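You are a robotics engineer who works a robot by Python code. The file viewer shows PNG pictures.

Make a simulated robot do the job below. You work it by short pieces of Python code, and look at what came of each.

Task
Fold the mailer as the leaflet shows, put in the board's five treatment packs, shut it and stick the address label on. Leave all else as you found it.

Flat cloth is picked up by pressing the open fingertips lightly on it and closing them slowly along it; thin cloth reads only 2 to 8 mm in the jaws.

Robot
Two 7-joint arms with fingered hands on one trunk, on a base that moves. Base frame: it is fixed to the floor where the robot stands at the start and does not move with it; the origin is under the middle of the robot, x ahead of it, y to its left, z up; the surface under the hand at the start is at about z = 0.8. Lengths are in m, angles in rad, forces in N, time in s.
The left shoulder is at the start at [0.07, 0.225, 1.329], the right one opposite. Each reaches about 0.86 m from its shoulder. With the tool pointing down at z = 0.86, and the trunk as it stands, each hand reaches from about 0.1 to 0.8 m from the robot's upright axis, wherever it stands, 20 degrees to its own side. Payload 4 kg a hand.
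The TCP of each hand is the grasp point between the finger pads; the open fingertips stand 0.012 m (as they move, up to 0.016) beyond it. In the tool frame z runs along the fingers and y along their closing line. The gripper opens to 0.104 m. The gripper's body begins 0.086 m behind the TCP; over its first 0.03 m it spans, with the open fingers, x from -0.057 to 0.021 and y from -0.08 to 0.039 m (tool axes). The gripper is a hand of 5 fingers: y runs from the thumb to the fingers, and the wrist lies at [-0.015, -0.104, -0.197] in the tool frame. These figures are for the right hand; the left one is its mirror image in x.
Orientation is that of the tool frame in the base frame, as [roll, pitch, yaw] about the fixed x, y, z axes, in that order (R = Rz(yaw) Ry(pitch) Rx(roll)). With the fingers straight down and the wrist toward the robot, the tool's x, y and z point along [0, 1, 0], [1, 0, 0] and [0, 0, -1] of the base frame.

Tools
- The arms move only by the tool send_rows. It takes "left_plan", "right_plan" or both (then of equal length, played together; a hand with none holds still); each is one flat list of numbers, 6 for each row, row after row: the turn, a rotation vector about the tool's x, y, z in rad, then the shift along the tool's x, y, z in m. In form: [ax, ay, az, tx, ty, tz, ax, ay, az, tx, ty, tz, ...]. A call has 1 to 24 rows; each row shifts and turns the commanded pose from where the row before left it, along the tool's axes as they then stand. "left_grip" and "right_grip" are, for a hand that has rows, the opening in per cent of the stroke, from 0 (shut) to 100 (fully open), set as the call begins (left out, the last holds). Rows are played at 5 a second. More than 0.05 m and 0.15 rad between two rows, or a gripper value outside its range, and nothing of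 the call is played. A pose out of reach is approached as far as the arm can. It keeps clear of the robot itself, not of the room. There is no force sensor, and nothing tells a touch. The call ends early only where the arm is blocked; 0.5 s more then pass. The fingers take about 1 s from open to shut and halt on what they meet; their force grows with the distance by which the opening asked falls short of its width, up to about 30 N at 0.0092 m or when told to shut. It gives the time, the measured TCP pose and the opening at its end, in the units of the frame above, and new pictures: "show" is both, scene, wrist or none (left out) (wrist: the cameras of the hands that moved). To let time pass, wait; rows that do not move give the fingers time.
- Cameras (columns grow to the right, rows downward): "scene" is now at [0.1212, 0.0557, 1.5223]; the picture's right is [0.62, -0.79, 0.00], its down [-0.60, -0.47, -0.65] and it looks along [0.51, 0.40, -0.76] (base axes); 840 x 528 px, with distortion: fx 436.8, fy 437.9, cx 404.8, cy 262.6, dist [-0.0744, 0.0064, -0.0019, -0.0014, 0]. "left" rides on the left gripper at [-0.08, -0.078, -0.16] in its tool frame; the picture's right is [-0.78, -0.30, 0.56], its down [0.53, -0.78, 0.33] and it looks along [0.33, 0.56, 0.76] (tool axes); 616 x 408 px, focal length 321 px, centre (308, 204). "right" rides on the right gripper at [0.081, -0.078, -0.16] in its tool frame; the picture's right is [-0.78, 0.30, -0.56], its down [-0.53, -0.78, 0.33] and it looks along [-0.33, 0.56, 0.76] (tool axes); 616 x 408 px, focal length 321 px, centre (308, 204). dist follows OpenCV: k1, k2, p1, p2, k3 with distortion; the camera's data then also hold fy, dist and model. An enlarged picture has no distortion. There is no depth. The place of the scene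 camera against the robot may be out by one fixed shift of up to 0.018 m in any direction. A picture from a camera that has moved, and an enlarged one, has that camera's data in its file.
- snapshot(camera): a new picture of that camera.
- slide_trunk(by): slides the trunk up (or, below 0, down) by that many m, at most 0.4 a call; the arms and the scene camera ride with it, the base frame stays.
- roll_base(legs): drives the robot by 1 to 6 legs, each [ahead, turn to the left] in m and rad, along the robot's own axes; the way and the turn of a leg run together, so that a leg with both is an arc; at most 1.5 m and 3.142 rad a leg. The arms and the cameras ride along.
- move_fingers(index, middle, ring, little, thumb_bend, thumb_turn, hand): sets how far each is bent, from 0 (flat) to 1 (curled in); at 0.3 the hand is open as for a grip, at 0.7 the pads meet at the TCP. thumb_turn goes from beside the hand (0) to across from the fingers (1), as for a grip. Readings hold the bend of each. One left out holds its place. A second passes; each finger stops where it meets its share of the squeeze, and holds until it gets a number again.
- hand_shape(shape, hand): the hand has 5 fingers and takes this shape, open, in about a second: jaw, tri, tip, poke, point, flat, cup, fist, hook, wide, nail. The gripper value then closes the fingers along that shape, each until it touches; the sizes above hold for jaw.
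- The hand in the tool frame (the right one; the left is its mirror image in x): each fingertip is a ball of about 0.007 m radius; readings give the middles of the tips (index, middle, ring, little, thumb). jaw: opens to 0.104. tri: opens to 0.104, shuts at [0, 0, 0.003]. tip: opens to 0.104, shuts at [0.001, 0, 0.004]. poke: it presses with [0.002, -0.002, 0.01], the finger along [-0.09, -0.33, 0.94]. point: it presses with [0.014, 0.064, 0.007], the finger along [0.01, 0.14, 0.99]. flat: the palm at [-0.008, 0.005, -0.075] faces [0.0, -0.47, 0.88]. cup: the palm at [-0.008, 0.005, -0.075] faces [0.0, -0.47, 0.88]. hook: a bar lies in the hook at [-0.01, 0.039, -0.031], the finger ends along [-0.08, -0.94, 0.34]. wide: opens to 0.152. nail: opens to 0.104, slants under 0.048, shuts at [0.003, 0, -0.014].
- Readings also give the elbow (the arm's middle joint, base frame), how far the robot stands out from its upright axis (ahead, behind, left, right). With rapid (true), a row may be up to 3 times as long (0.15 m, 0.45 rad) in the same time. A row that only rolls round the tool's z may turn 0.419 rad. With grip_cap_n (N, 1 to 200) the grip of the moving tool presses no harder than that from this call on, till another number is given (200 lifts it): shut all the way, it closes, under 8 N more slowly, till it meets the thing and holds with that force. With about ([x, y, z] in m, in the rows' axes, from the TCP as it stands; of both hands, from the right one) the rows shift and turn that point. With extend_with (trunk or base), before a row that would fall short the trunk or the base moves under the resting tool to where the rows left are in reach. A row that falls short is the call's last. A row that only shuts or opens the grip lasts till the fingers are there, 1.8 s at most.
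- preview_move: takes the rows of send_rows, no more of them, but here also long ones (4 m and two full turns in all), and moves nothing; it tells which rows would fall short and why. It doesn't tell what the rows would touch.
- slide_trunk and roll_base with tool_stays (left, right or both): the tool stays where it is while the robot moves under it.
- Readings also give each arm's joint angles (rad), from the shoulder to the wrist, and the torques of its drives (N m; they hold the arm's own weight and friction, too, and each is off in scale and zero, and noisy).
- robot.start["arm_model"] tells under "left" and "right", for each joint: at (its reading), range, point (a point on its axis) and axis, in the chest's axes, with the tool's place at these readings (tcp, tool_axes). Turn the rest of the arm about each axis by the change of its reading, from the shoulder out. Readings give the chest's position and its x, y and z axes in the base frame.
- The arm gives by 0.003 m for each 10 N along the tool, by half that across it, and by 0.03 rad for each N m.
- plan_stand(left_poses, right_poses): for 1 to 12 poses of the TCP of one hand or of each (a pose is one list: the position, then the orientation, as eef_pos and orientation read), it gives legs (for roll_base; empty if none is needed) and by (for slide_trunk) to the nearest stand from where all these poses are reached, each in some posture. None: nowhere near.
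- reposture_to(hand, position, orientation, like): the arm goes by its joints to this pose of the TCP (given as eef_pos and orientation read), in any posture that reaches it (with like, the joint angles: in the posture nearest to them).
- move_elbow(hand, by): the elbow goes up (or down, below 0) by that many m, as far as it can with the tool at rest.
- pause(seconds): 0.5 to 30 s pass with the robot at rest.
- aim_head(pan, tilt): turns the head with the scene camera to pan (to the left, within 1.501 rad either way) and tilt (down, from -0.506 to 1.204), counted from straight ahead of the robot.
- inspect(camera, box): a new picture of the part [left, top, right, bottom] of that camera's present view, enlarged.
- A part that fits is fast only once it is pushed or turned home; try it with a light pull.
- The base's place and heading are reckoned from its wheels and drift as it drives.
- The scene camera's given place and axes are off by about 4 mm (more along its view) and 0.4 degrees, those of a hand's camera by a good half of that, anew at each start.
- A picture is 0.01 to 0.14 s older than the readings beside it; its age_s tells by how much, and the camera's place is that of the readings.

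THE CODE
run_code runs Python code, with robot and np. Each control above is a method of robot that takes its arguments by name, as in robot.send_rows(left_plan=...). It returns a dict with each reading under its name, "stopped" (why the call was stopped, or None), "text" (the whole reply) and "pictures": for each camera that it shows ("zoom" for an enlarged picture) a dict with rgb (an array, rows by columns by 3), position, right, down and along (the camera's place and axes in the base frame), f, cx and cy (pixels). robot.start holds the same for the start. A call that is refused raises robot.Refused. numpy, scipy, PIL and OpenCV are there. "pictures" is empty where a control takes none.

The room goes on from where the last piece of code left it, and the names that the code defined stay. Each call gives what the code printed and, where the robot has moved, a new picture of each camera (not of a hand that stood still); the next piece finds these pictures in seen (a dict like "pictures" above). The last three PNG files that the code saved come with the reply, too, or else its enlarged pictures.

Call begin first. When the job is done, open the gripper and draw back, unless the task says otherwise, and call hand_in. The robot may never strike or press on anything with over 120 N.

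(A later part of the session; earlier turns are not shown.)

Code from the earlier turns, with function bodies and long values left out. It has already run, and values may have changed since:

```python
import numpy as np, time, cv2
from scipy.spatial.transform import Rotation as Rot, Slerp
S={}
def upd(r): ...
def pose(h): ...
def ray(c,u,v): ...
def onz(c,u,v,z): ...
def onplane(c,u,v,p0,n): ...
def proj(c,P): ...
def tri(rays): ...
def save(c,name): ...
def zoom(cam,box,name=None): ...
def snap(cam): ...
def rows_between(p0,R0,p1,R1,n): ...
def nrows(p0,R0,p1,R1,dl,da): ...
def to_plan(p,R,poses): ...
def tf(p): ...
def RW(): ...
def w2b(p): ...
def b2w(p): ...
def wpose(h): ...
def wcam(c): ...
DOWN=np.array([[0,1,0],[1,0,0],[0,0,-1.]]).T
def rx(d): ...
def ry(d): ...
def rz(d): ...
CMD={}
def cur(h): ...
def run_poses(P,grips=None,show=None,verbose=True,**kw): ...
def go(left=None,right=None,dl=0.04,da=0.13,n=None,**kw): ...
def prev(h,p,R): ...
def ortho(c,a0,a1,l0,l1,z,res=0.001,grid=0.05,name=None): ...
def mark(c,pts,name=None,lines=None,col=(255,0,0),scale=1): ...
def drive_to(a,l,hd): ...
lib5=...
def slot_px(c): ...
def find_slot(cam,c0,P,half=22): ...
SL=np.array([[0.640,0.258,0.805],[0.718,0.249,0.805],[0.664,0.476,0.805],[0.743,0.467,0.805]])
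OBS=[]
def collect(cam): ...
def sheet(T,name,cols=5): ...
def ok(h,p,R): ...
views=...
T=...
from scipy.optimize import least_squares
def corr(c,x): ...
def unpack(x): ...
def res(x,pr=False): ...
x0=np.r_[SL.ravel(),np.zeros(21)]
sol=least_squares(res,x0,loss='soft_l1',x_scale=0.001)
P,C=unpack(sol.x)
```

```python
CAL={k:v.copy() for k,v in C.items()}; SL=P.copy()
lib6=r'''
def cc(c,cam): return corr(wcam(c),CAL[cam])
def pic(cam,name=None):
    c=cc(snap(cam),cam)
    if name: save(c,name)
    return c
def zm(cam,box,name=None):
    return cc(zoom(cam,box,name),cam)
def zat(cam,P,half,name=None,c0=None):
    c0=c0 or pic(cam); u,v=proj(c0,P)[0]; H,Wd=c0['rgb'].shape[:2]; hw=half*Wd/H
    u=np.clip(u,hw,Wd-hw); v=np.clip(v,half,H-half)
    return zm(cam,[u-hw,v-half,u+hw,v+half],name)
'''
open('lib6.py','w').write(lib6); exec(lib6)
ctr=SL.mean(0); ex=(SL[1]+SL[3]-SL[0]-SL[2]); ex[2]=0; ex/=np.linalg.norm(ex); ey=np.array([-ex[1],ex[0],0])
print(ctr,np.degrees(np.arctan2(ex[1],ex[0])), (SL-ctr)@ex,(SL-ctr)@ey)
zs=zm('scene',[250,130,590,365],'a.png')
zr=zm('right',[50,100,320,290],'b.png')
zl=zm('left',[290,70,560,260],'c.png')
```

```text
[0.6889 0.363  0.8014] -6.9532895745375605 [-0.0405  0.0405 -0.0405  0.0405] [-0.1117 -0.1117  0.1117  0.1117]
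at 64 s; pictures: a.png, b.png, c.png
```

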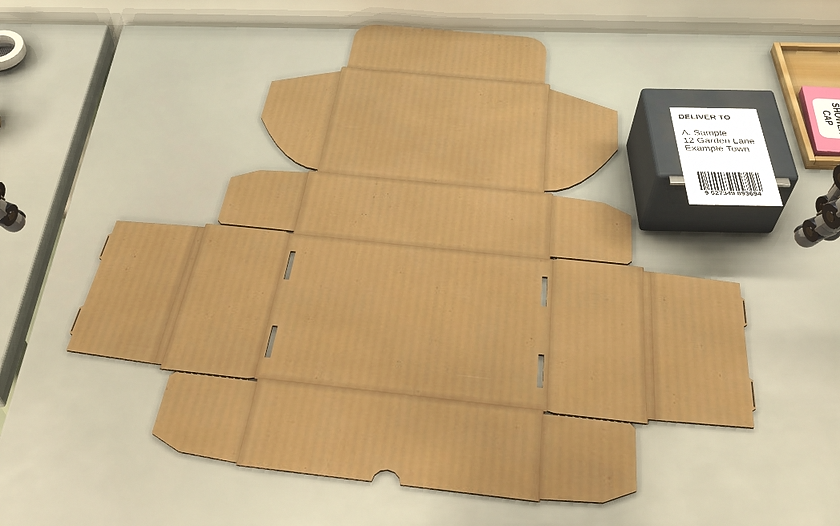

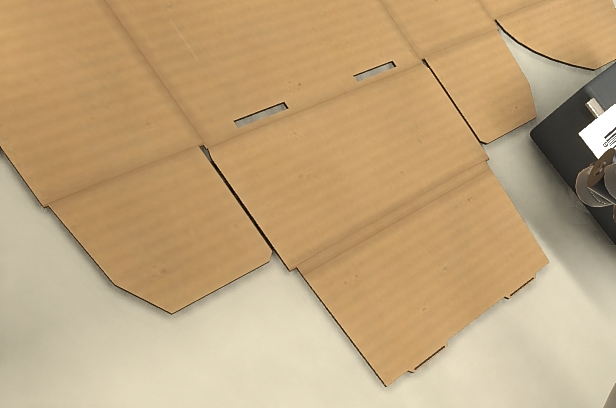

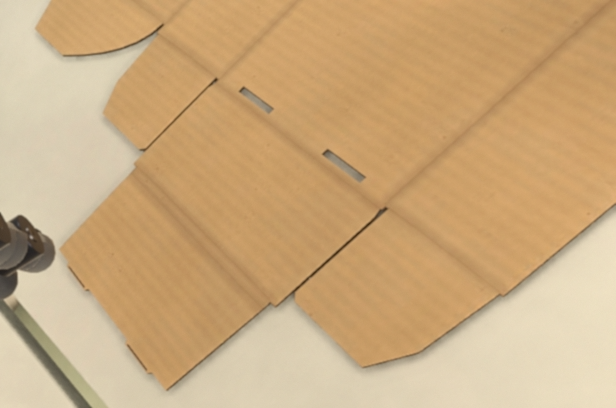

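```python
BOX=dict(c=np.array([ctr[0],ctr[1],0.80]),yaw=np.degrees(np.arctan2(ex[1],ex[0])))
def B(x,y,z): return BOX['c']+rz(BOX['yaw'])@np.array([x,y,z],float)
def toB(p): return rz(BOX['yaw']).T@(np.array(p)-BOX['c'])
def BR(R): return rz(BOX['yaw'])@R
def t2(n,*obs):
    X,e=tri([ray(c,*uv) for c,uv in obs]); print(n,(toB(X)*1000).round(1),'res',(np.array(e)*1000).round(1)); return X
for n,a,b in [('front R corner',(540,500),(44,206)),('ear chamfer1',(601,501),(113,282)),('ear chamfer2',(636,491),(172,313)),('inner near',(754,428),(387,385)),('inner far',(741,283),(549,263)),('outer near',(646,422),(290,270)),('outer far',(644,267),(489,159)),('rear ear',(631,214),(536,117))]:
    t2(n,(zs,a),(zr,b))
for n,a,b in [('front L corner',(237,464),(503,295)),('ear c1',(181,451),(420,351)),('ear c2',(152,433),(363,366)),('inner near',(67,350),(167,389)),('inner far',(117,221),(60,248)),('outer near',(161,368),(275,306)),('rear ear',(231,177),(104,114)),('dust1',(262,119),(65,55)),('dust2',(271,81),(36,29))]:
    t2(n,(zs,a),(zl,b))
# ortho in box frame
def orthoB(c,x0,x1,y0,y1,z,res=0.0006,grid=0.02,name=None):
    d=dict(c); R=rz(BOX['yaw']).T
    d['position']=R@(c['position']-BOX['c'])
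    for k in ('right','down','along'): d[k]=R@c[k]
    return ortho(d,x0,x1,y0,y1,z,res,grid,name)
orthoB(zs,-0.18,0.40,-0.31,0.31,0.004,res=0.0005,grid=0.02,name='a.png')
```

```text
front R corner [-154.2 -116.2    1.9] res [0.7 0.7]
ear chamfer1 [-149.1 -161.3    1.7] res [0.9 0.9]
ear chamfer2 [-136.5 -187.2    0.3] res [0.4 0.4]
inner near [ -71.1 -278.7    1.6] res [0.3 0.3]
inner far [  67.3 -279.     5.3] res [0.5 0.5]
outer near [ -76.9 -196.5   -0.4] res [1.1 1.1]
outer far [  76.6 -197.5    2.3] res [0.5 0.5]
rear ear [ 137.2 -187.2    0.9] res [1.1 1.1]
front L corner [-153.7  115.2    0.6] res [0.3 0.3]
ear c1 [-148.4  161.    -0.2] res [0.6 0.6]
ear c2 [-137.2  186.4    2.8] res [0.1 0.1]
inner near [-72.  277.1   3.2] res [0.3 0.3]
inner far [ 69.4 277.5   2.2] res [0.2 0.2]
outer near [-76.6 196.7  -1.2] res [0.4 0.4]
rear ear [137.7 187.   -0.9] res [1. 1.]
dust1 [220.  174.5  -1.5] res [0.2 0.2]
dust2 [272.8 175.7   0.3] res [1. 1.]
at 64 s; pictures: a.png
```

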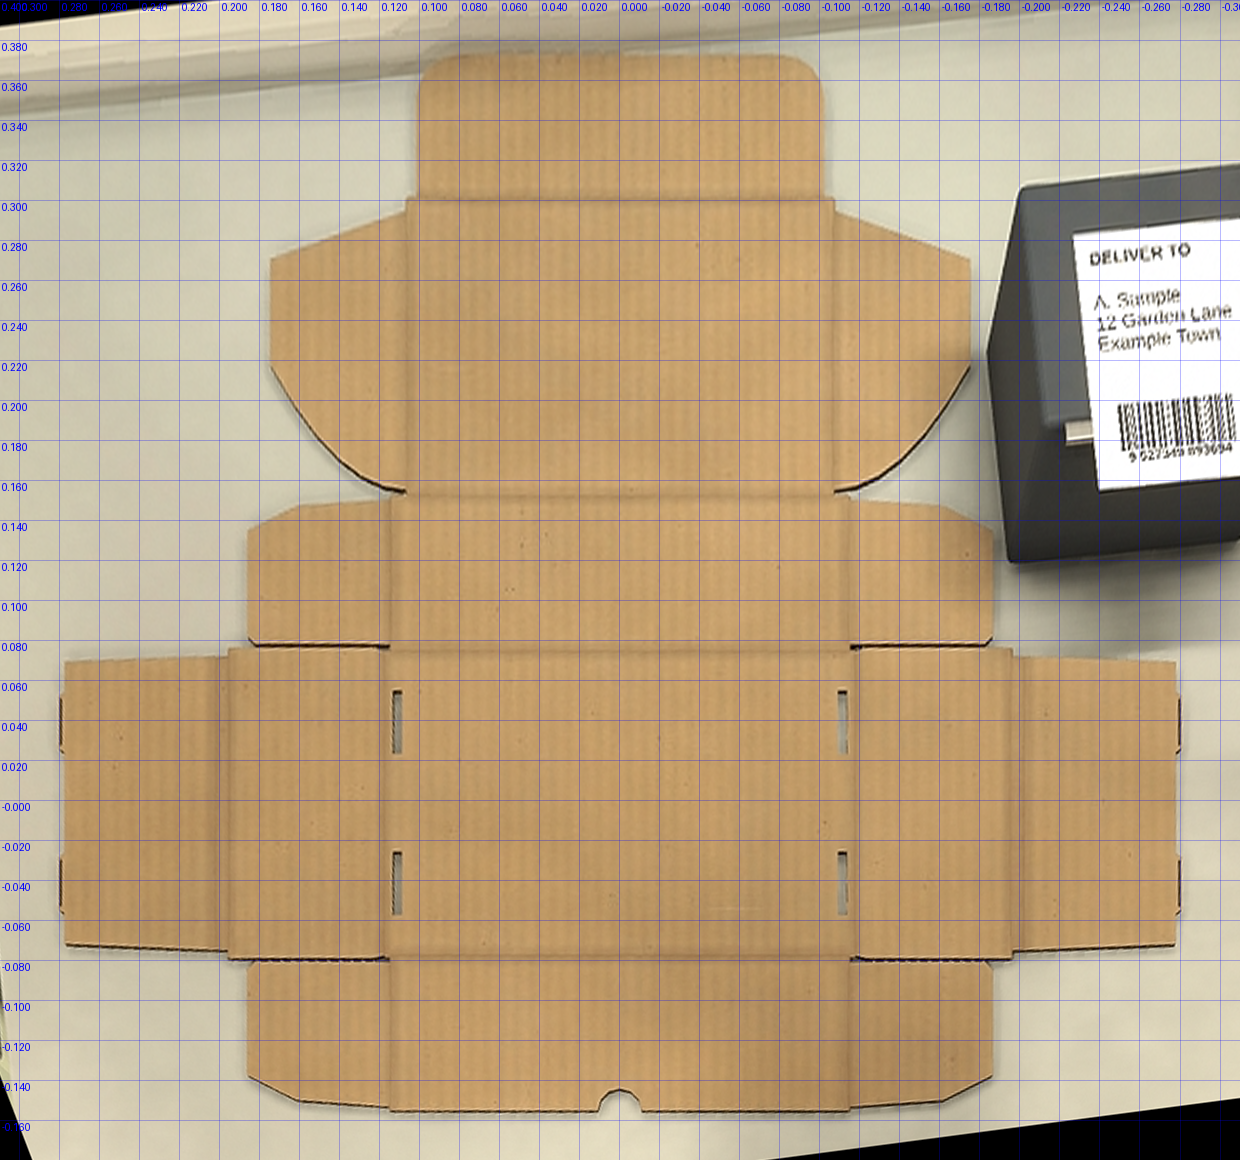

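```python
r=go(right=([0.58,0.33,1.02],rz(80)@rx(0)@DOWN),left=([0.50,0.66,1.02],rz(-20)@DOWN))
# tilt so that tool x faces the head camera
Rv=ry(-35)@rz(85)@DOWN
print(ok('right',[0.58,0.40,1.08],Rv))
r=go(right=([0.58,0.40,1.08],Rv))
T=[]
for sh in ['jaw','nail','flat','point','poke','hook']:
    r=upd(robot.hand_shape(shape=sh,hand='right')); print(sh,S['right_bend'],S['right_fingertips'],S['right_gripper_width'])
    p,R=wpose('right'); z=zat('scene',p+R@[0,0,-0.06],115); T.append(z['rgb'])
sheet([cv2.resize(t,(630,395)) for t in T],'a.png',2)
```

```text
left at [0.5009 0.6608 1.0184] err [ 0.8937  0.8452 -1.6   ] mm rot [-0.1  0.3  0.2] w 0.1039
right at [0.5799 0.328  1.0206] err [-0.0782 -1.967   0.6   ] mm rot [-0.   0.1  0. ] w 0.1038
(True, 'every row is in reach\nright fingertips at the last pose, as now bent (base frame): [[0.391, 0.627, 1.076], [0.405, 0.631, 1.085], [0.416, 0.634, 1.098], [0.418, 0.631, 1.122], [0.427, 0.515, 1.075]]')
right at [0.5804 0.3988 1.0789] err [ 0.4117 -1.2167 -1.1   ] mm rot [-0.  -0.2 -0.4] w 0.1038
jaw [0.3, 0.3, 0.3, 0.3, 0.3, 0.97] [[0.0062, 0.0583, 0.0022], [-0.0106, 0.0589, 0.0042], [-0.0285, 0.0588, 0.0], [-0.0433, 0.0572, -0.0189], [-0.0001, -0.0589, 0.0016]] 0.1038
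nail [0.31, 0.9, 0.93, 0.92, 0.33, 0.97] [[-0.0001, 0.0574, 0.0035], [-0.0091, -0.0032, -0.0413], [-0.0247, -0.0075, -0.0517], [-0.0354, -0.0089, -0.0553], [-0.0001, -0.0589, 0.0016]] 0.0991
flat [0.02, 0.04, 0.08, 0.17, 0.32, 0.06] [[0.0112, 0.0931, -0.0195], [-0.0097, 0.1001, -0.0127], [-0.0317, 0.0896, -0.0159], [-0.0563, 0.0645, -0.0272], [0.048, 0.053, -0.0449]] 0.0
point [0.26, 0.98, 0.98, 0.96, 0.96, 0.6] [[0.0134, 0.0655, -0.0016], [-0.0103, -0.0068, -0.0557], [-0.0255, -0.0101, -0.0586], [-0.0376, -0.0117, -0.0599], [0.0179, 0.034, -0.0265]] 0.0
poke [0.61, 0.9, 0.93, 0.92, 0.0, 0.07] [[0.0006, 0.0104, 0.0061], [-0.0094, -0.0037, -0.0424], [-0.0252, -0.0071, -0.0516], [-0.039, -0.0084, -0.0546], [0.0373, 0.0383, -0.0313]] 0.0
hook [0.58, 0.52, 0.55, 0.63, 0.75, 0.17] [[0.0086, 0.0342, -0.0157], [-0.0106, 0.0372, -0.0108], [-0.029, 0.0336, -0.0142], [-0.0473, 0.0249, -0.0277], [0.0494, 0.049, -0.0422]] 0.0402
at 75 s; pictures: scene, right, left, a.png
```

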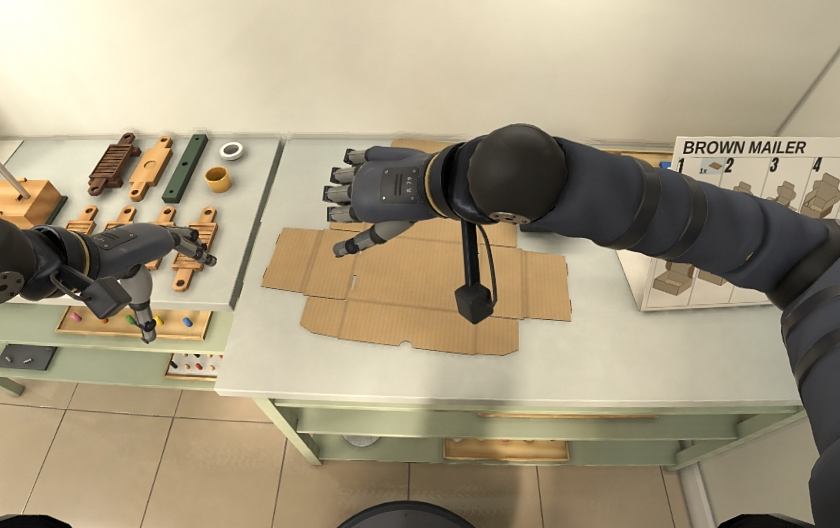

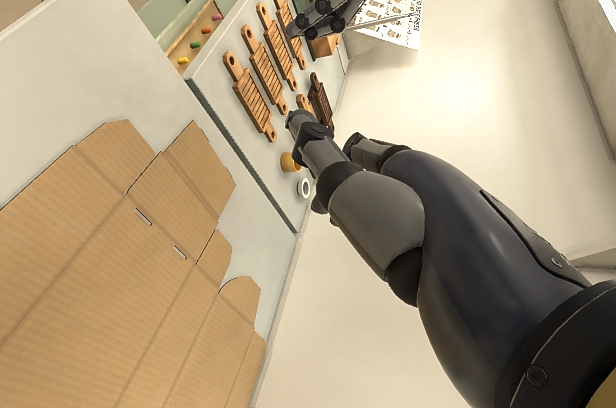

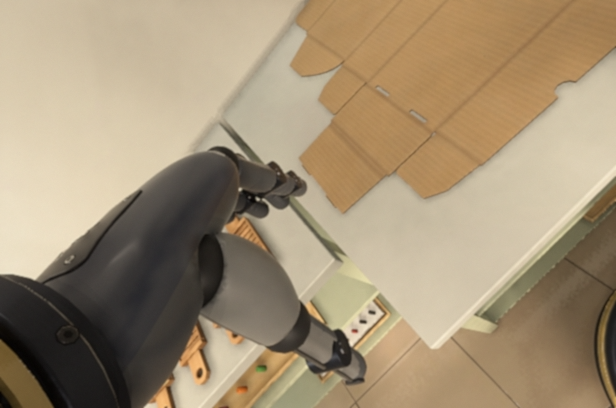

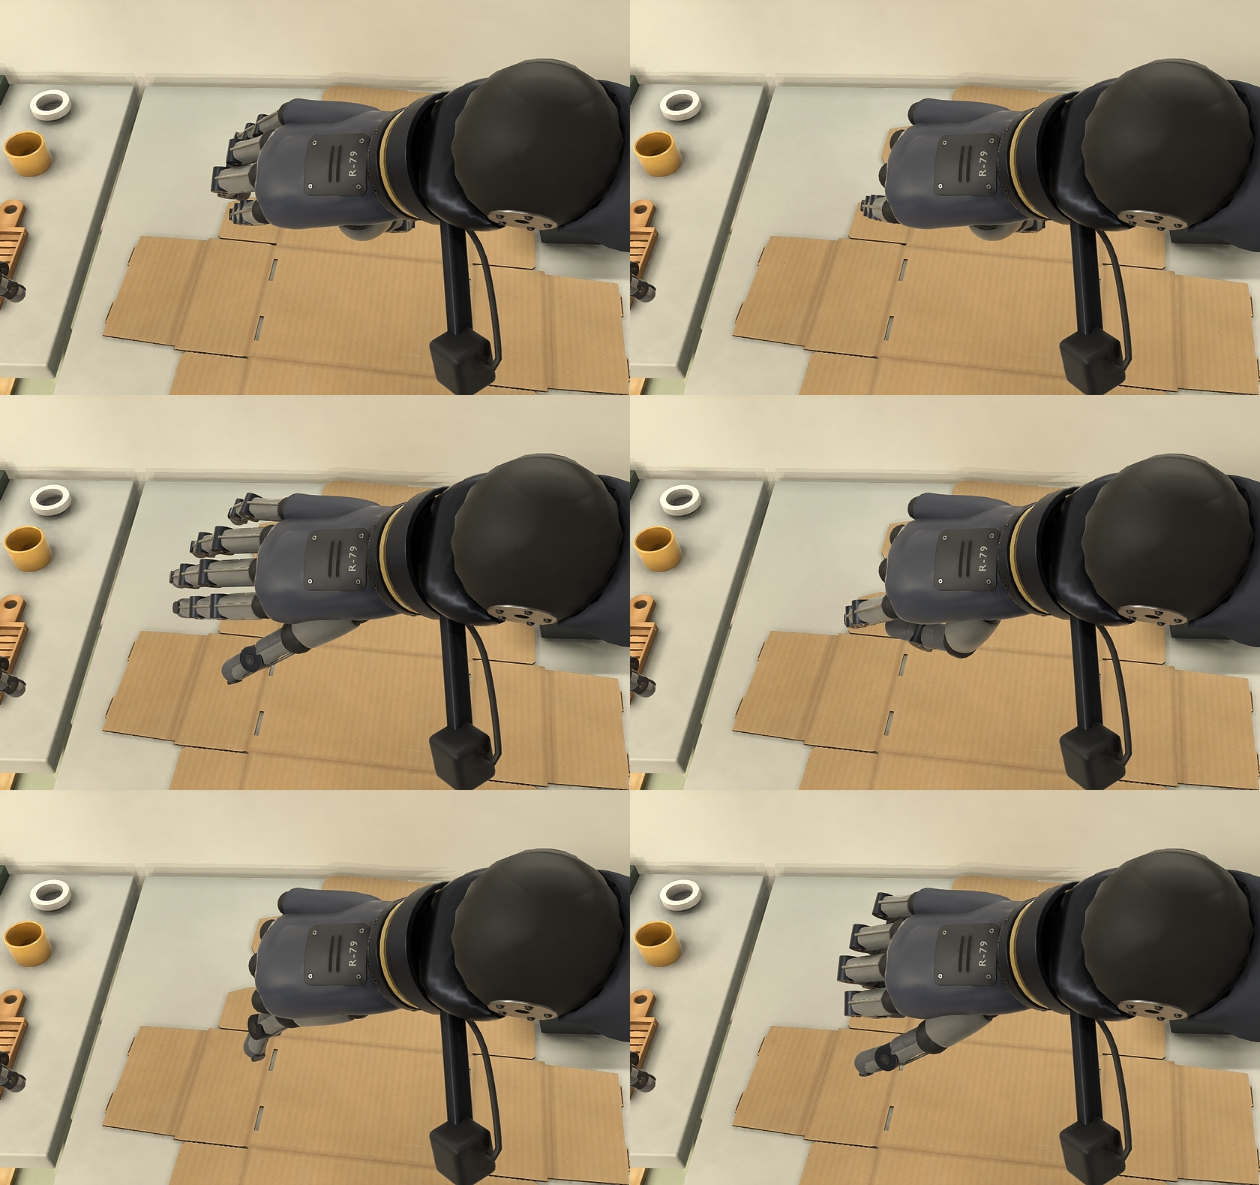

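```python
def Rxz(x,z):
    z=np.array(z,float); z/=np.linalg.norm(z); x=np.array(x,float); x=x-z*(x@z); x/=np.linalg.norm(x)
    return np.stack([x,np.cross(z,x),z],1)
def Ryz(y,z):
    z=np.array(z,float); z/=np.linalg.norm(z); y=np.array(y,float); y=y-z*(y@z); y/=np.linalg.norm(y)
    return np.stack([np.cross(y,z),y,z],1)
Rv=Rxz([-0.6,0,0.8],[0,1,0])
print(ok('right',[0.58,0.42,1.08],Rv))
r=go(right=([0.58,0.42,1.08],Rv))
T=[]
for sh in ['jaw','nail','flat','point','poke','hook']:
    r=upd(robot.hand_shape(shape=sh,hand='right'))
    p,R=wpose('right'); z=zat('scene',p+R@[0,0,-0.06],105); T.append(z['rgb'])
sheet([cv2.resize(t,(630,395)) for t in T],'a.png',2)
```

```text
(True, 'every row is in reach\nright fingertips at the last pose, as now bent (base frame): [[0.429, 0.583, 1.106], [0.44, 0.593, 1.093], [0.45, 0.593, 1.077], [0.458, 0.581, 1.057], [0.426, 0.554, 1.148]]')
right at [0.5794 0.4174 1.0795] err [-0.6039 -2.5593 -0.5   ] mm rot [ 0.1 -0.2 -0.1] w 0.0402
at 85 s; pictures: scene, right, a.png
```

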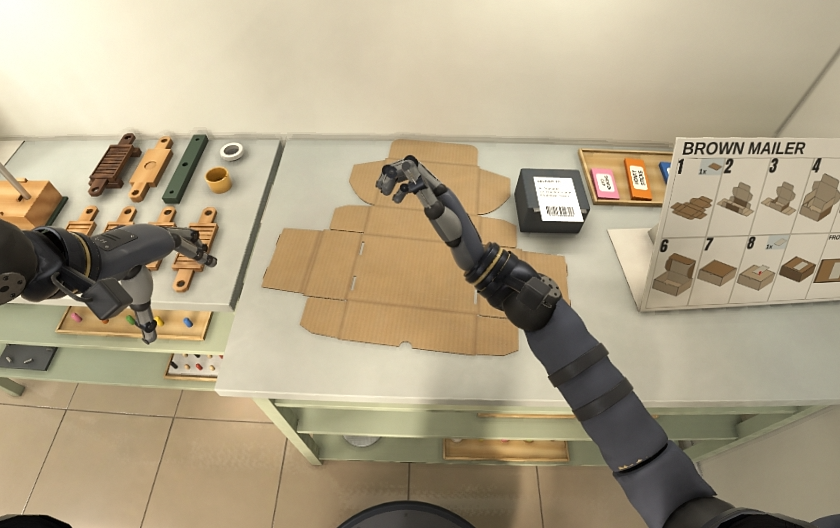

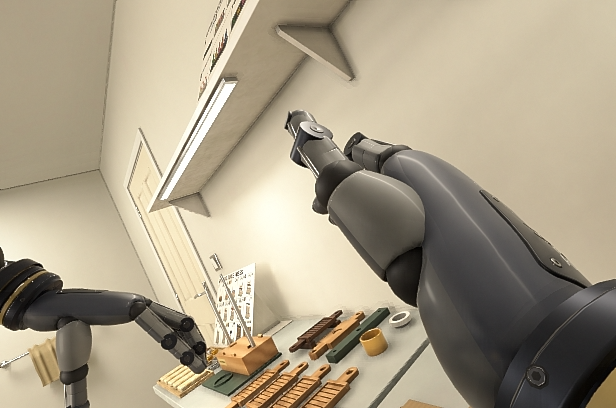

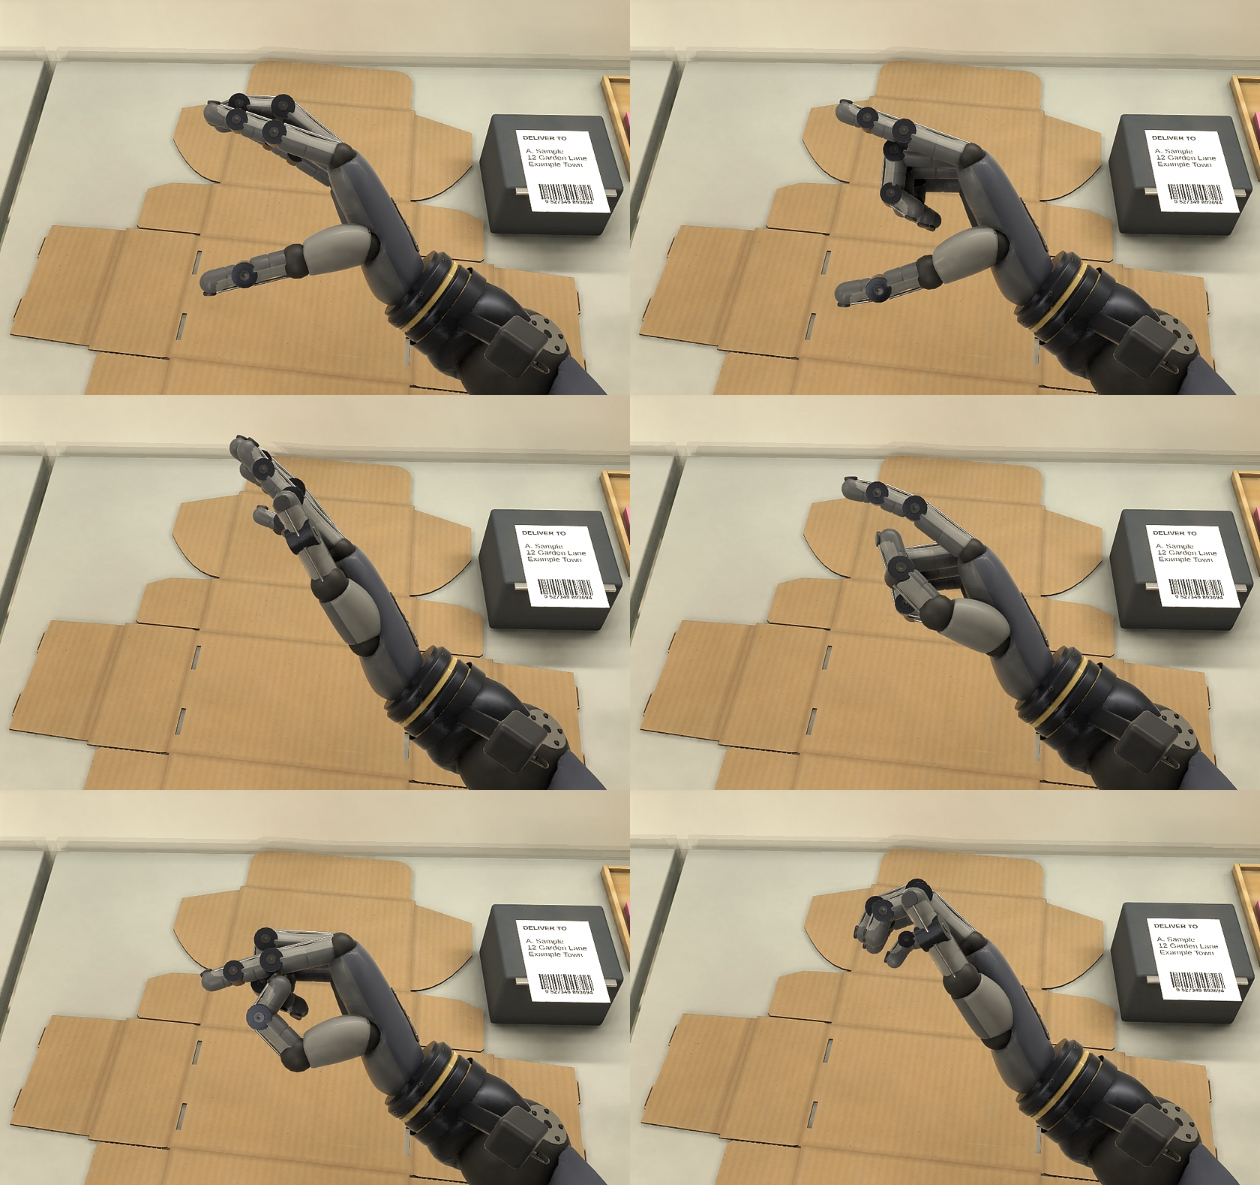

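```python
def grip(h,g,n=3,**kw):
    return run_poses({h:[cur(h)]*n},grips={h:g},verbose=False,**kw)
def toolview(c,h,name=None,y0=-0.08,y1=0.12,z0=-0.14,z1=0.03,x=0.0,res=0.0003,grid=0.02):
    p,R=wpose(h); M=np.stack([R[:,1],R[:,2],R[:,0]],0)  # a=tool y, l=tool z, z=tool x
    d=dict(c); d['position']=M@(c['position']-p)
    for k in ('right','down','along'): d[k]=M@c[k]
    return ortho(d,y0,y1,z0,z1,x,res,grid,name)
upd(robot.hand_shape(shape='nail',hand='right'))
T=[]
for g in (60,45,30,15,0):
    grip('right',g,5); print(g,S['right_gripper_width'],S['right_bend'],S['right_fingertips'][0],S['right_fingertips'][4])
    p,R=wpose('right'); z=zat('scene',p+R@[0,0,-0.03],55); T.append(toolview(z,'right',y0=-0.06,y1=0.06,z0=-0.09,z1=0.02,res=0.00025,grid=0.01))
sheet(T,'a.png',3)
```

```text
60 0.0622 [0.49, 0.93, 0.95, 0.96, 0.38, 1.0] [-0.0001, 0.038, -0.0028] [-0.0001, -0.0392, -0.0043]
45 0.0463 [0.61, 0.93, 0.95, 0.96, 0.39, 1.0] [0.001, 0.0303, -0.0138] [0.0002, -0.031, -0.0139]
30 0.0314 [0.7, 0.93, 0.95, 0.96, 0.5, 1.0] [0.0026, 0.023, -0.0146] [0.0026, -0.0236, -0.0156]
15 0.0149 [0.73, 0.93, 0.95, 0.96, 0.5, 1.0] [0.0021, 0.0158, -0.0124] [0.0018, -0.0147, -0.015]
0 0.0 [0.77, 0.99, 1.0, 1.0, 0.51, 1.0] [0.004, 0.0033, -0.0134] [0.0019, -0.0076, -0.0149]
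at 96 s; pictures: scene, right, a.png
```

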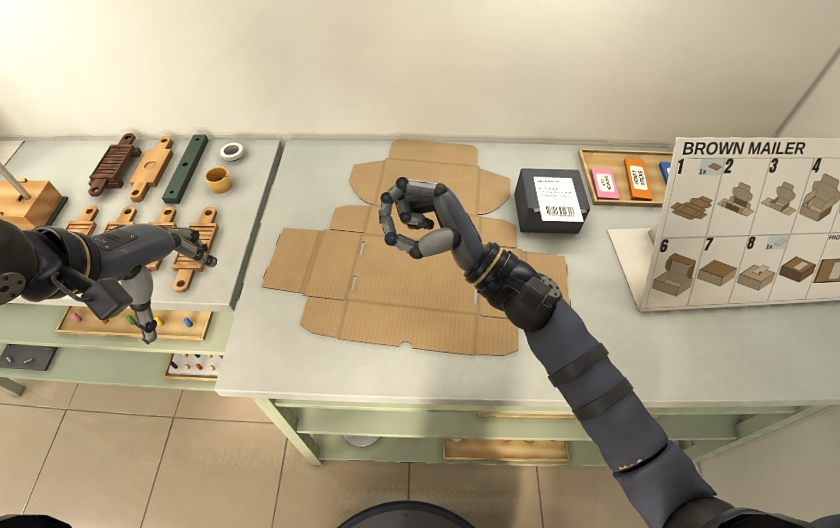

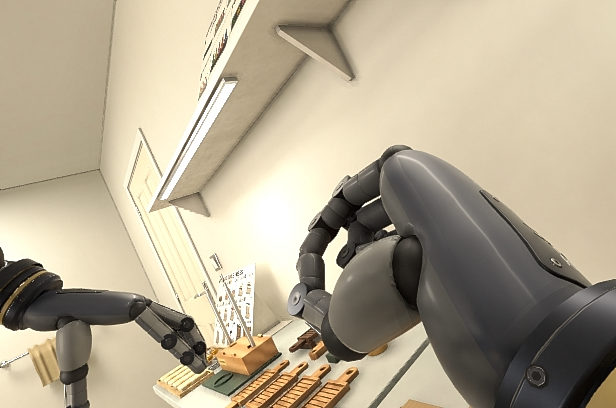

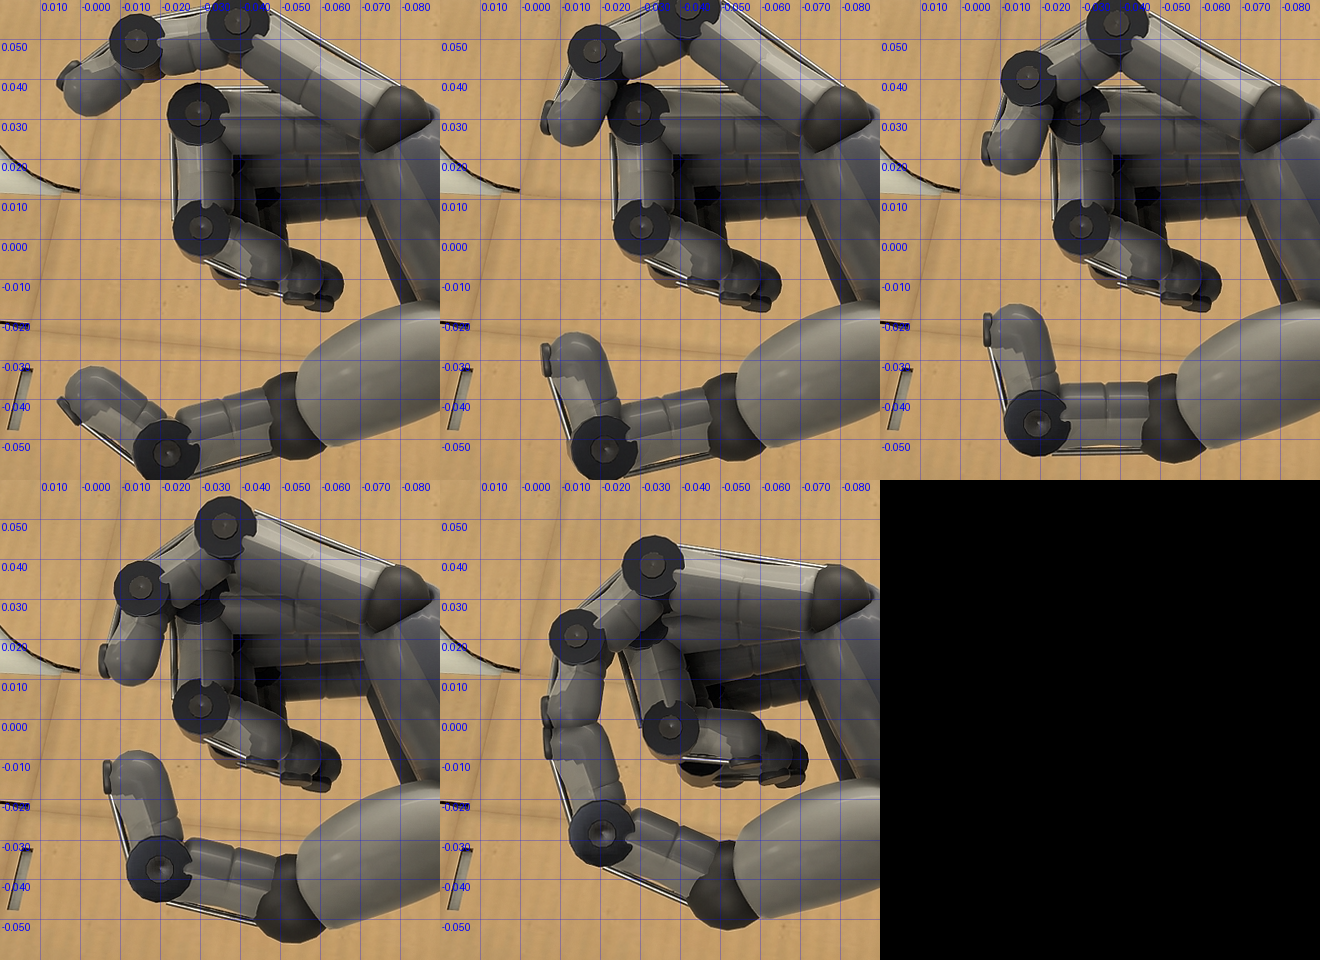

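```python
upd(robot.hand_shape(shape='jaw',hand='right'))
def fingers(h,**kw):
    r=upd(robot.move_fingers(hand=h,**kw)); return r
fingers('right',thumb_bend=0.0,thumb_turn=0.0)
FT={};T=[]
for b in (0,0.15,0.3,0.5,0.7,0.85,1.0):
    fingers('right',index=b,middle=b,ring=b,little=b); FT[b]=np.array(S['right_fingertips']); print(b,S['right_bend'],S['right_fingertips'])
    p,R=wpose('right'); z=zat('scene',p+R@[0,0.02,-0.05],85); T.append(toolview(z,'right',y0=-0.09,y1=0.13,z0=-0.14,z1=0.02,res=0.0005,grid=0.02))
fingers('right',index=0,middle=0,ring=0,little=0)
TT={}
for tb,tt in [(0,0),(0.3,0),(0.7,0),(1,0),(1,0.5),(0.7,0.5),(0.3,0.5),(0,0.5),(0,1),(0.15,1),(0.3,1),(0.5,1),(0.7,1),(1,1)]:
    fingers('right',thumb_bend=tb,thumb_turn=tt); TT[tb,tt]=np.array(S['right_fingertips'][4]); print(tb,tt,S['right_bend'][4:],TT[tb,tt])
    if (tb,tt) in [(0,1),(0.3,1),(0.7,1),(1,1),(0,0.5)]:
        p,R=wpose('right'); z=zat('scene',p+R@[0,0.02,-0.05],85); T.append(toolview(z,'right',y0=-0.09,y1=0.13,z0=-0.14,z1=0.02,res=0.0005,grid=0.02))
sheet(T,'a.png',4)
```

```text
0 [0.05, 0.03, 0.0, 0.14, 0.02, 0.1] [[0.011, 0.0905, -0.0194], [-0.0109, 0.102, -0.0159], [-0.0333, 0.0974, -0.0236], [-0.0497, 0.0664, -0.0273], [0.1048, -0.0527, -0.0769]]
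0.15 [0.15, 0.15, 0.14, 0.13, 0.0, 0.0] [[0.0093, 0.079, -0.009], [-0.011, 0.0838, -0.003], [-0.0297, 0.0825, -0.0092], [-0.0481, 0.0684, -0.0267], [0.107, -0.0456, -0.0897]]
0.3 [0.3, 0.3, 0.3, 0.3, 0.0, 0.0] [[0.006, 0.0601, 0.0017], [-0.0113, 0.06, 0.0043], [-0.0272, 0.0589, 0.0002], [-0.044, 0.056, -0.0196], [0.107, -0.0456, -0.0897]]
0.5 [0.49, 0.5, 0.5, 0.46, 0.0, 0.0] [[0.006, 0.0336, 0.0042], [-0.0116, 0.0324, 0.0045], [-0.0274, 0.0339, 0.0001], [-0.0431, 0.0397, -0.0117], [0.107, -0.0456, -0.0897]]
0.7 [0.7, 0.7, 0.7, 0.63, 0.0, 0.0] [[0.0059, 0.0074, 0.0039], [-0.0108, 0.0071, 0.0039], [-0.0281, 0.0078, -0.0005], [-0.041, 0.0163, -0.0091], [0.107, -0.0456, -0.0897]]
0.85 [0.79, 0.82, 0.82, 0.75, 0.0, 0.0] [[0.0044, -0.0126, -0.0124], [-0.0097, -0.0129, -0.0196], [-0.0251, -0.0147, -0.0236], [-0.0413, -0.0046, -0.0171], [0.107, -0.0456, -0.0897]]
1.0 [0.88, 0.95, 0.95, 0.87, 0.0, 0.0] [[0.0045, -0.0178, -0.034], [-0.0095, -0.0156, -0.0476], [-0.024, -0.0185, -0.055], [-0.032, -0.018, -0.0398], [0.107, -0.0456, -0.0897]]
0 0 [0.0, 0.0] [ 0.107  -0.0456 -0.0897]
0.3 0 [0.29, 0.01] [ 0.1083 -0.0276 -0.0801]
0.7 0 [0.79, 0.16] [ 0.091   0.0147 -0.0614]
1 0 [1.0, 0.03] [ 0.0395  0.0424 -0.0515]
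1 0.5 [0.99, 0.06] [ 0.0378  0.0413 -0.0475]
0.7 0.5 [0.77, 0.32] [ 0.0694 -0.0038 -0.0195]
0.3 0.5 [0.3, 0.47] [ 0.0725 -0.0556 -0.0219]
0 0.5 [0.09, 0.53] [ 0.0708 -0.0727 -0.0317]
0 1 [0.1, 0.94] [ 0.0036 -0.0746 -0.0054]
0.15 1 [0.24, 0.99] [ 0.0009 -0.0714 -0.0052]
0.3 1 [0.31, 0.98] [-0.0002 -0.0592  0.0013]
0.5 1 [0.32, 1.0] [-0.0017 -0.0456  0.0037]
0.7 1 [0.21, 1.0] [-0.0009 -0.015   0.0055]
1 1 [0.76, 0.85] [ 0.005   0.0168 -0.0047]
at 126 s; pictures: scene, right, a.png
```

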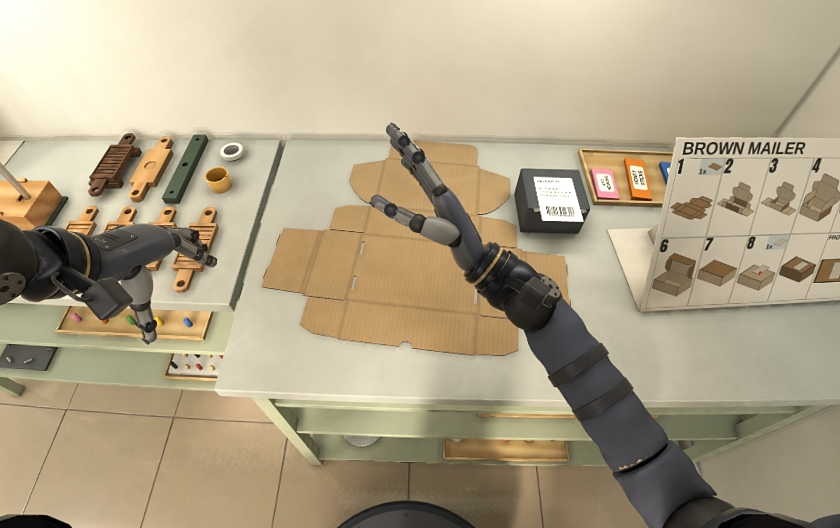

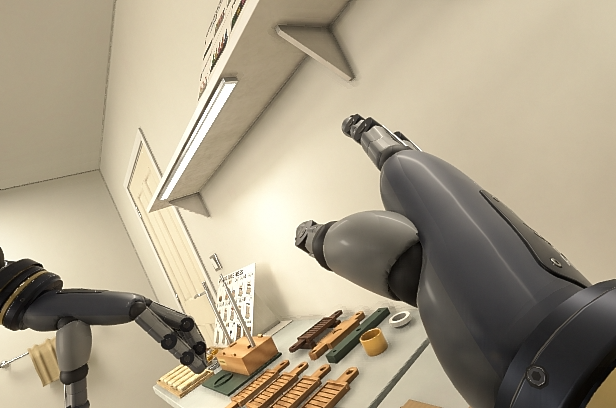

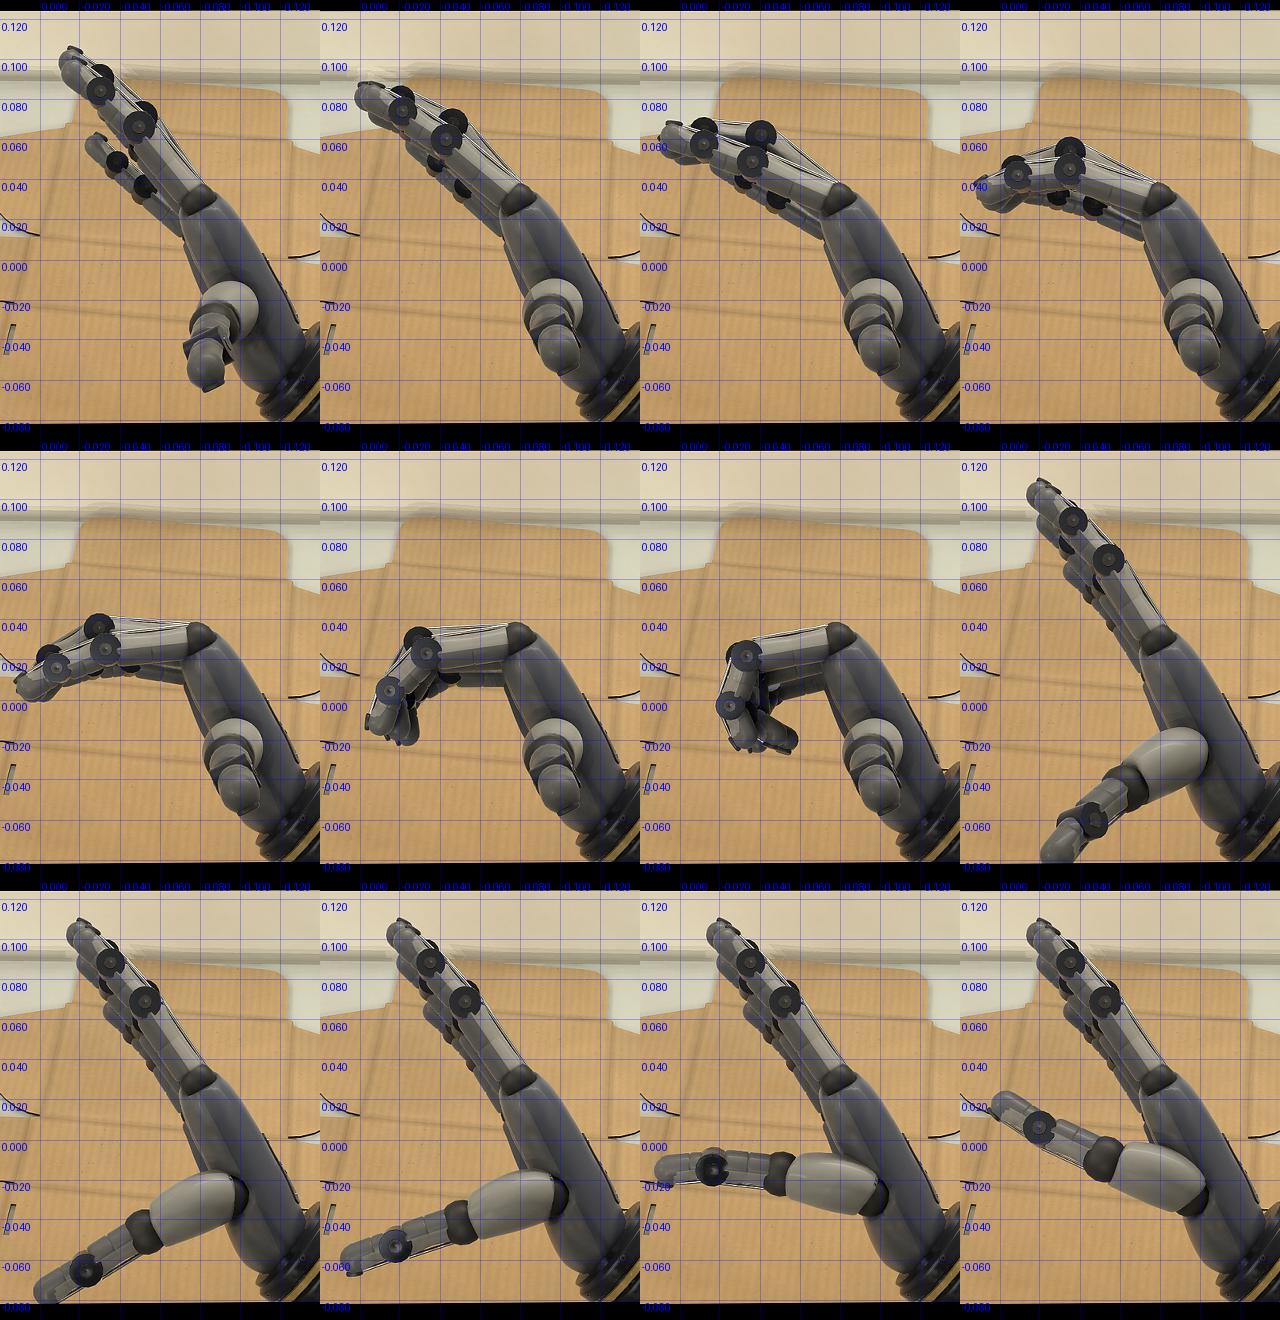

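```python
lib7=r'''
AM=robot.start['arm_model']
def fk(h,q):
    m=AM[h]; R=np.eye(3); t=np.zeros(3); pts=[];axs=[]
    for i in range(7):
        p=R@np.array(m['point'][i])+t; a=R@np.array(m['axis'][i]); a/=np.linalg.norm(a)
        pts.append(p); axs.append(a)
        Q=Rot.from_rotvec(a*(q[i]-m['at'][i])).as_matrix()
        R=Q@R; t=Q@(t-p)+p
    tcp=R@np.array(m['tcp'])+t; TR=R@np.array(m['tool_axes']).T
    return tcp,TR,np.array(pts),np.array(axs)
def chest():
    return b2w(S['chest position']), RW().T@np.array(S['chest axes']).T
def jac(h,q=None):
    q=S[h+'_joint angles'] if q is None else q
    tcp,TR,pts,axs=fk(h,q); cp,cR=chest()
    return np.vstack([cR@np.cross(axs,tcp-pts).T, cR@axs.T])
def tips(h):
    p,R=wpose(h); return p+np.array(S[h+'_fingertips'])@R.T
def torq(h,n=6):
    out=[]
    for i in range(n):
        r=robot.snapshot(camera='scene') if 0 else robot.pause(seconds=0.5)
        upd(r); out.append(r[h+'_joint torques'])
    return np.mean(out,0)
def force(h,dt):
    J=jac(h)[:3]; w=np.array([1,1,1.3,1.5,4,4,4.])
    return -np.linalg.lstsq((J.T*w[:,None]),np.array(dt)*w,rcond=None)[0]
def shape(h,s): return upd(robot.hand_shape(shape=s,hand=h))
'''
open('lib7.py','w').write(lib7); exec(lib7)
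shape('right','jaw'); 
r=go(right=(B(0,-0.03,0.10),BR(DOWN)),grips={'right':100})
tcp,TR,pts,axs=fk('right',S['right_joint angles']); cp,cR=chest(); print(cp+cR@tcp, wpose('right')[0])
r=go(right=(B(0,-0.03,0.022),BR(DOWN)))
t0=torq('right',3)
for z in (0.018,0.016,0.014,0.0125,0.011,0.0095):
    go(right=(B(0,-0.03,z),None),verbose=False)
    t=torq('right',2)
    print(z,toB(wpose('right')[0]),'tipz',(tips('right')[:,2]-0.8)*1000,'F',force('right',t-t0).round(1),np.array(S['right_fingertips'])[[0,1,4]].ravel()*1000)
```

```text
right at [0.6862 0.3325 0.8991] err [ 0.864  -0.7903 -0.9   ] mm rot [ 0.   0.  -0.1] w 0.099
[0.6861 0.3313 0.9016] [0.6862 0.3325 0.8991]
right at [0.6851 0.331  0.8221] err [-0.1843 -2.219   0.1   ] mm rot [-0.1 -0.1 -0.1] w 0.099
0.018 [ 0.0015 -0.0319  0.0178] tipz [15.3429 13.8051 18.3591 36.0835 16.9252] F [-0.1  0.   0.1] [  6.3  57.    2.7 -10.6  59.5   4.3  -0.7 -60.3   0.6]
0.016 [-0.0001 -0.0312  0.0177] tipz [15.2429 13.7051 18.2591 35.9835 16.8252] F [ 0.  -0.1  0.1] [  6.3  57.    2.7 -10.6  59.5   4.3  -0.7 -60.3   0.6]
0.014 [ 0.0006 -0.0301  0.0142] tipz [11.6859 11.1449 14.699  32.428  13.3855] F [-0.4 -0.1  0.9] [  6.3  57.    2.7 -11.1  58.9   3.3  -0.7 -60.3   0.6]
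0.0125 [ 0.0009 -0.0303  0.015 ] tipz [12.771  11.5382 15.7995 33.5054 13.884 ] F [-0.8  0.4  3.4] [  6.3  57.    2.7 -11.5  58.6   4.   -0.7 -60.3   0.6]
0.011 [ 0.0012 -0.0306  0.0144] tipz [12.5702 11.3487 15.6202 33.2931 12.862 ] F [-0.6  0.5  4.5] [  6.3  57.    2.7 -11.5  58.6   4.   -0.7 -60.3   0.6]
0.0095 [ 0.0007 -0.0312  0.0129] tipz [11.1968  9.943  14.1849 31.8181 11.24  ] F [-0.3  0.7  5.9] [  6.3  57.    2.7 -11.5  58.6   4.   -0.7 -60.3   0.6]
at 142 s; pictures: scene, right
```

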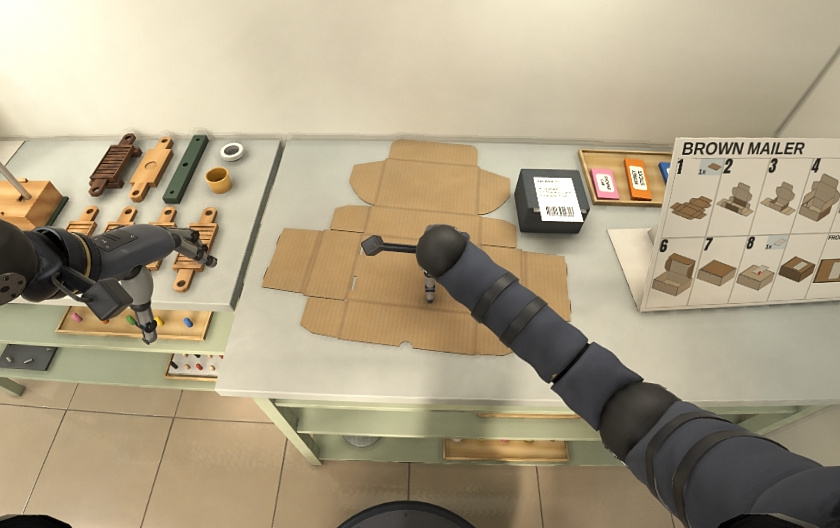

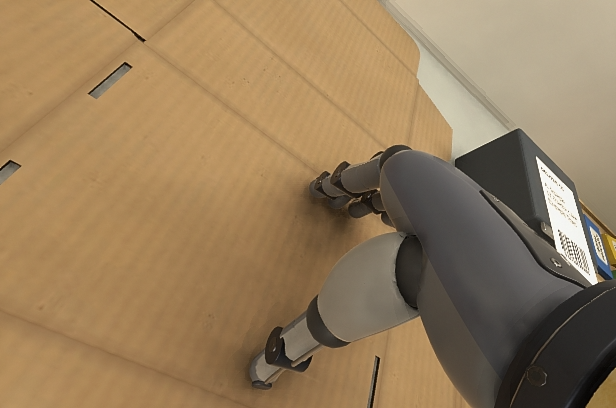

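```python
sc=pic('scene')
ortho(sc,0.40,1.10,-0.15,0.80,0.80,res=0.0008,grid=0.05,name='a.png')
go(right=(B(0,-0.03,0.007),None),verbose=False); print(force('right',torq('right',2)-t0))
go(right=(B(-0.03,-0.03,0.007),None),dl=0.005); print(force('right',torq('right',2)-t0))
sc=pic('scene')
ortho(sc,0.40,1.10,-0.15,0.80,0.80,res=0.0008,grid=0.05,name='b.png')
```

```text
[-1.3499 -0.3624  9.6745]
right at [0.6593 0.3357 0.8118] err [ 3.7424 -1.1805  4.8   ] mm rot [-0.2 -1.3 -0. ] w 0.1009
[ 4.9216 -0.3847  9.1272]
at 146 s; pictures: scene, right, a.png, b.png
```

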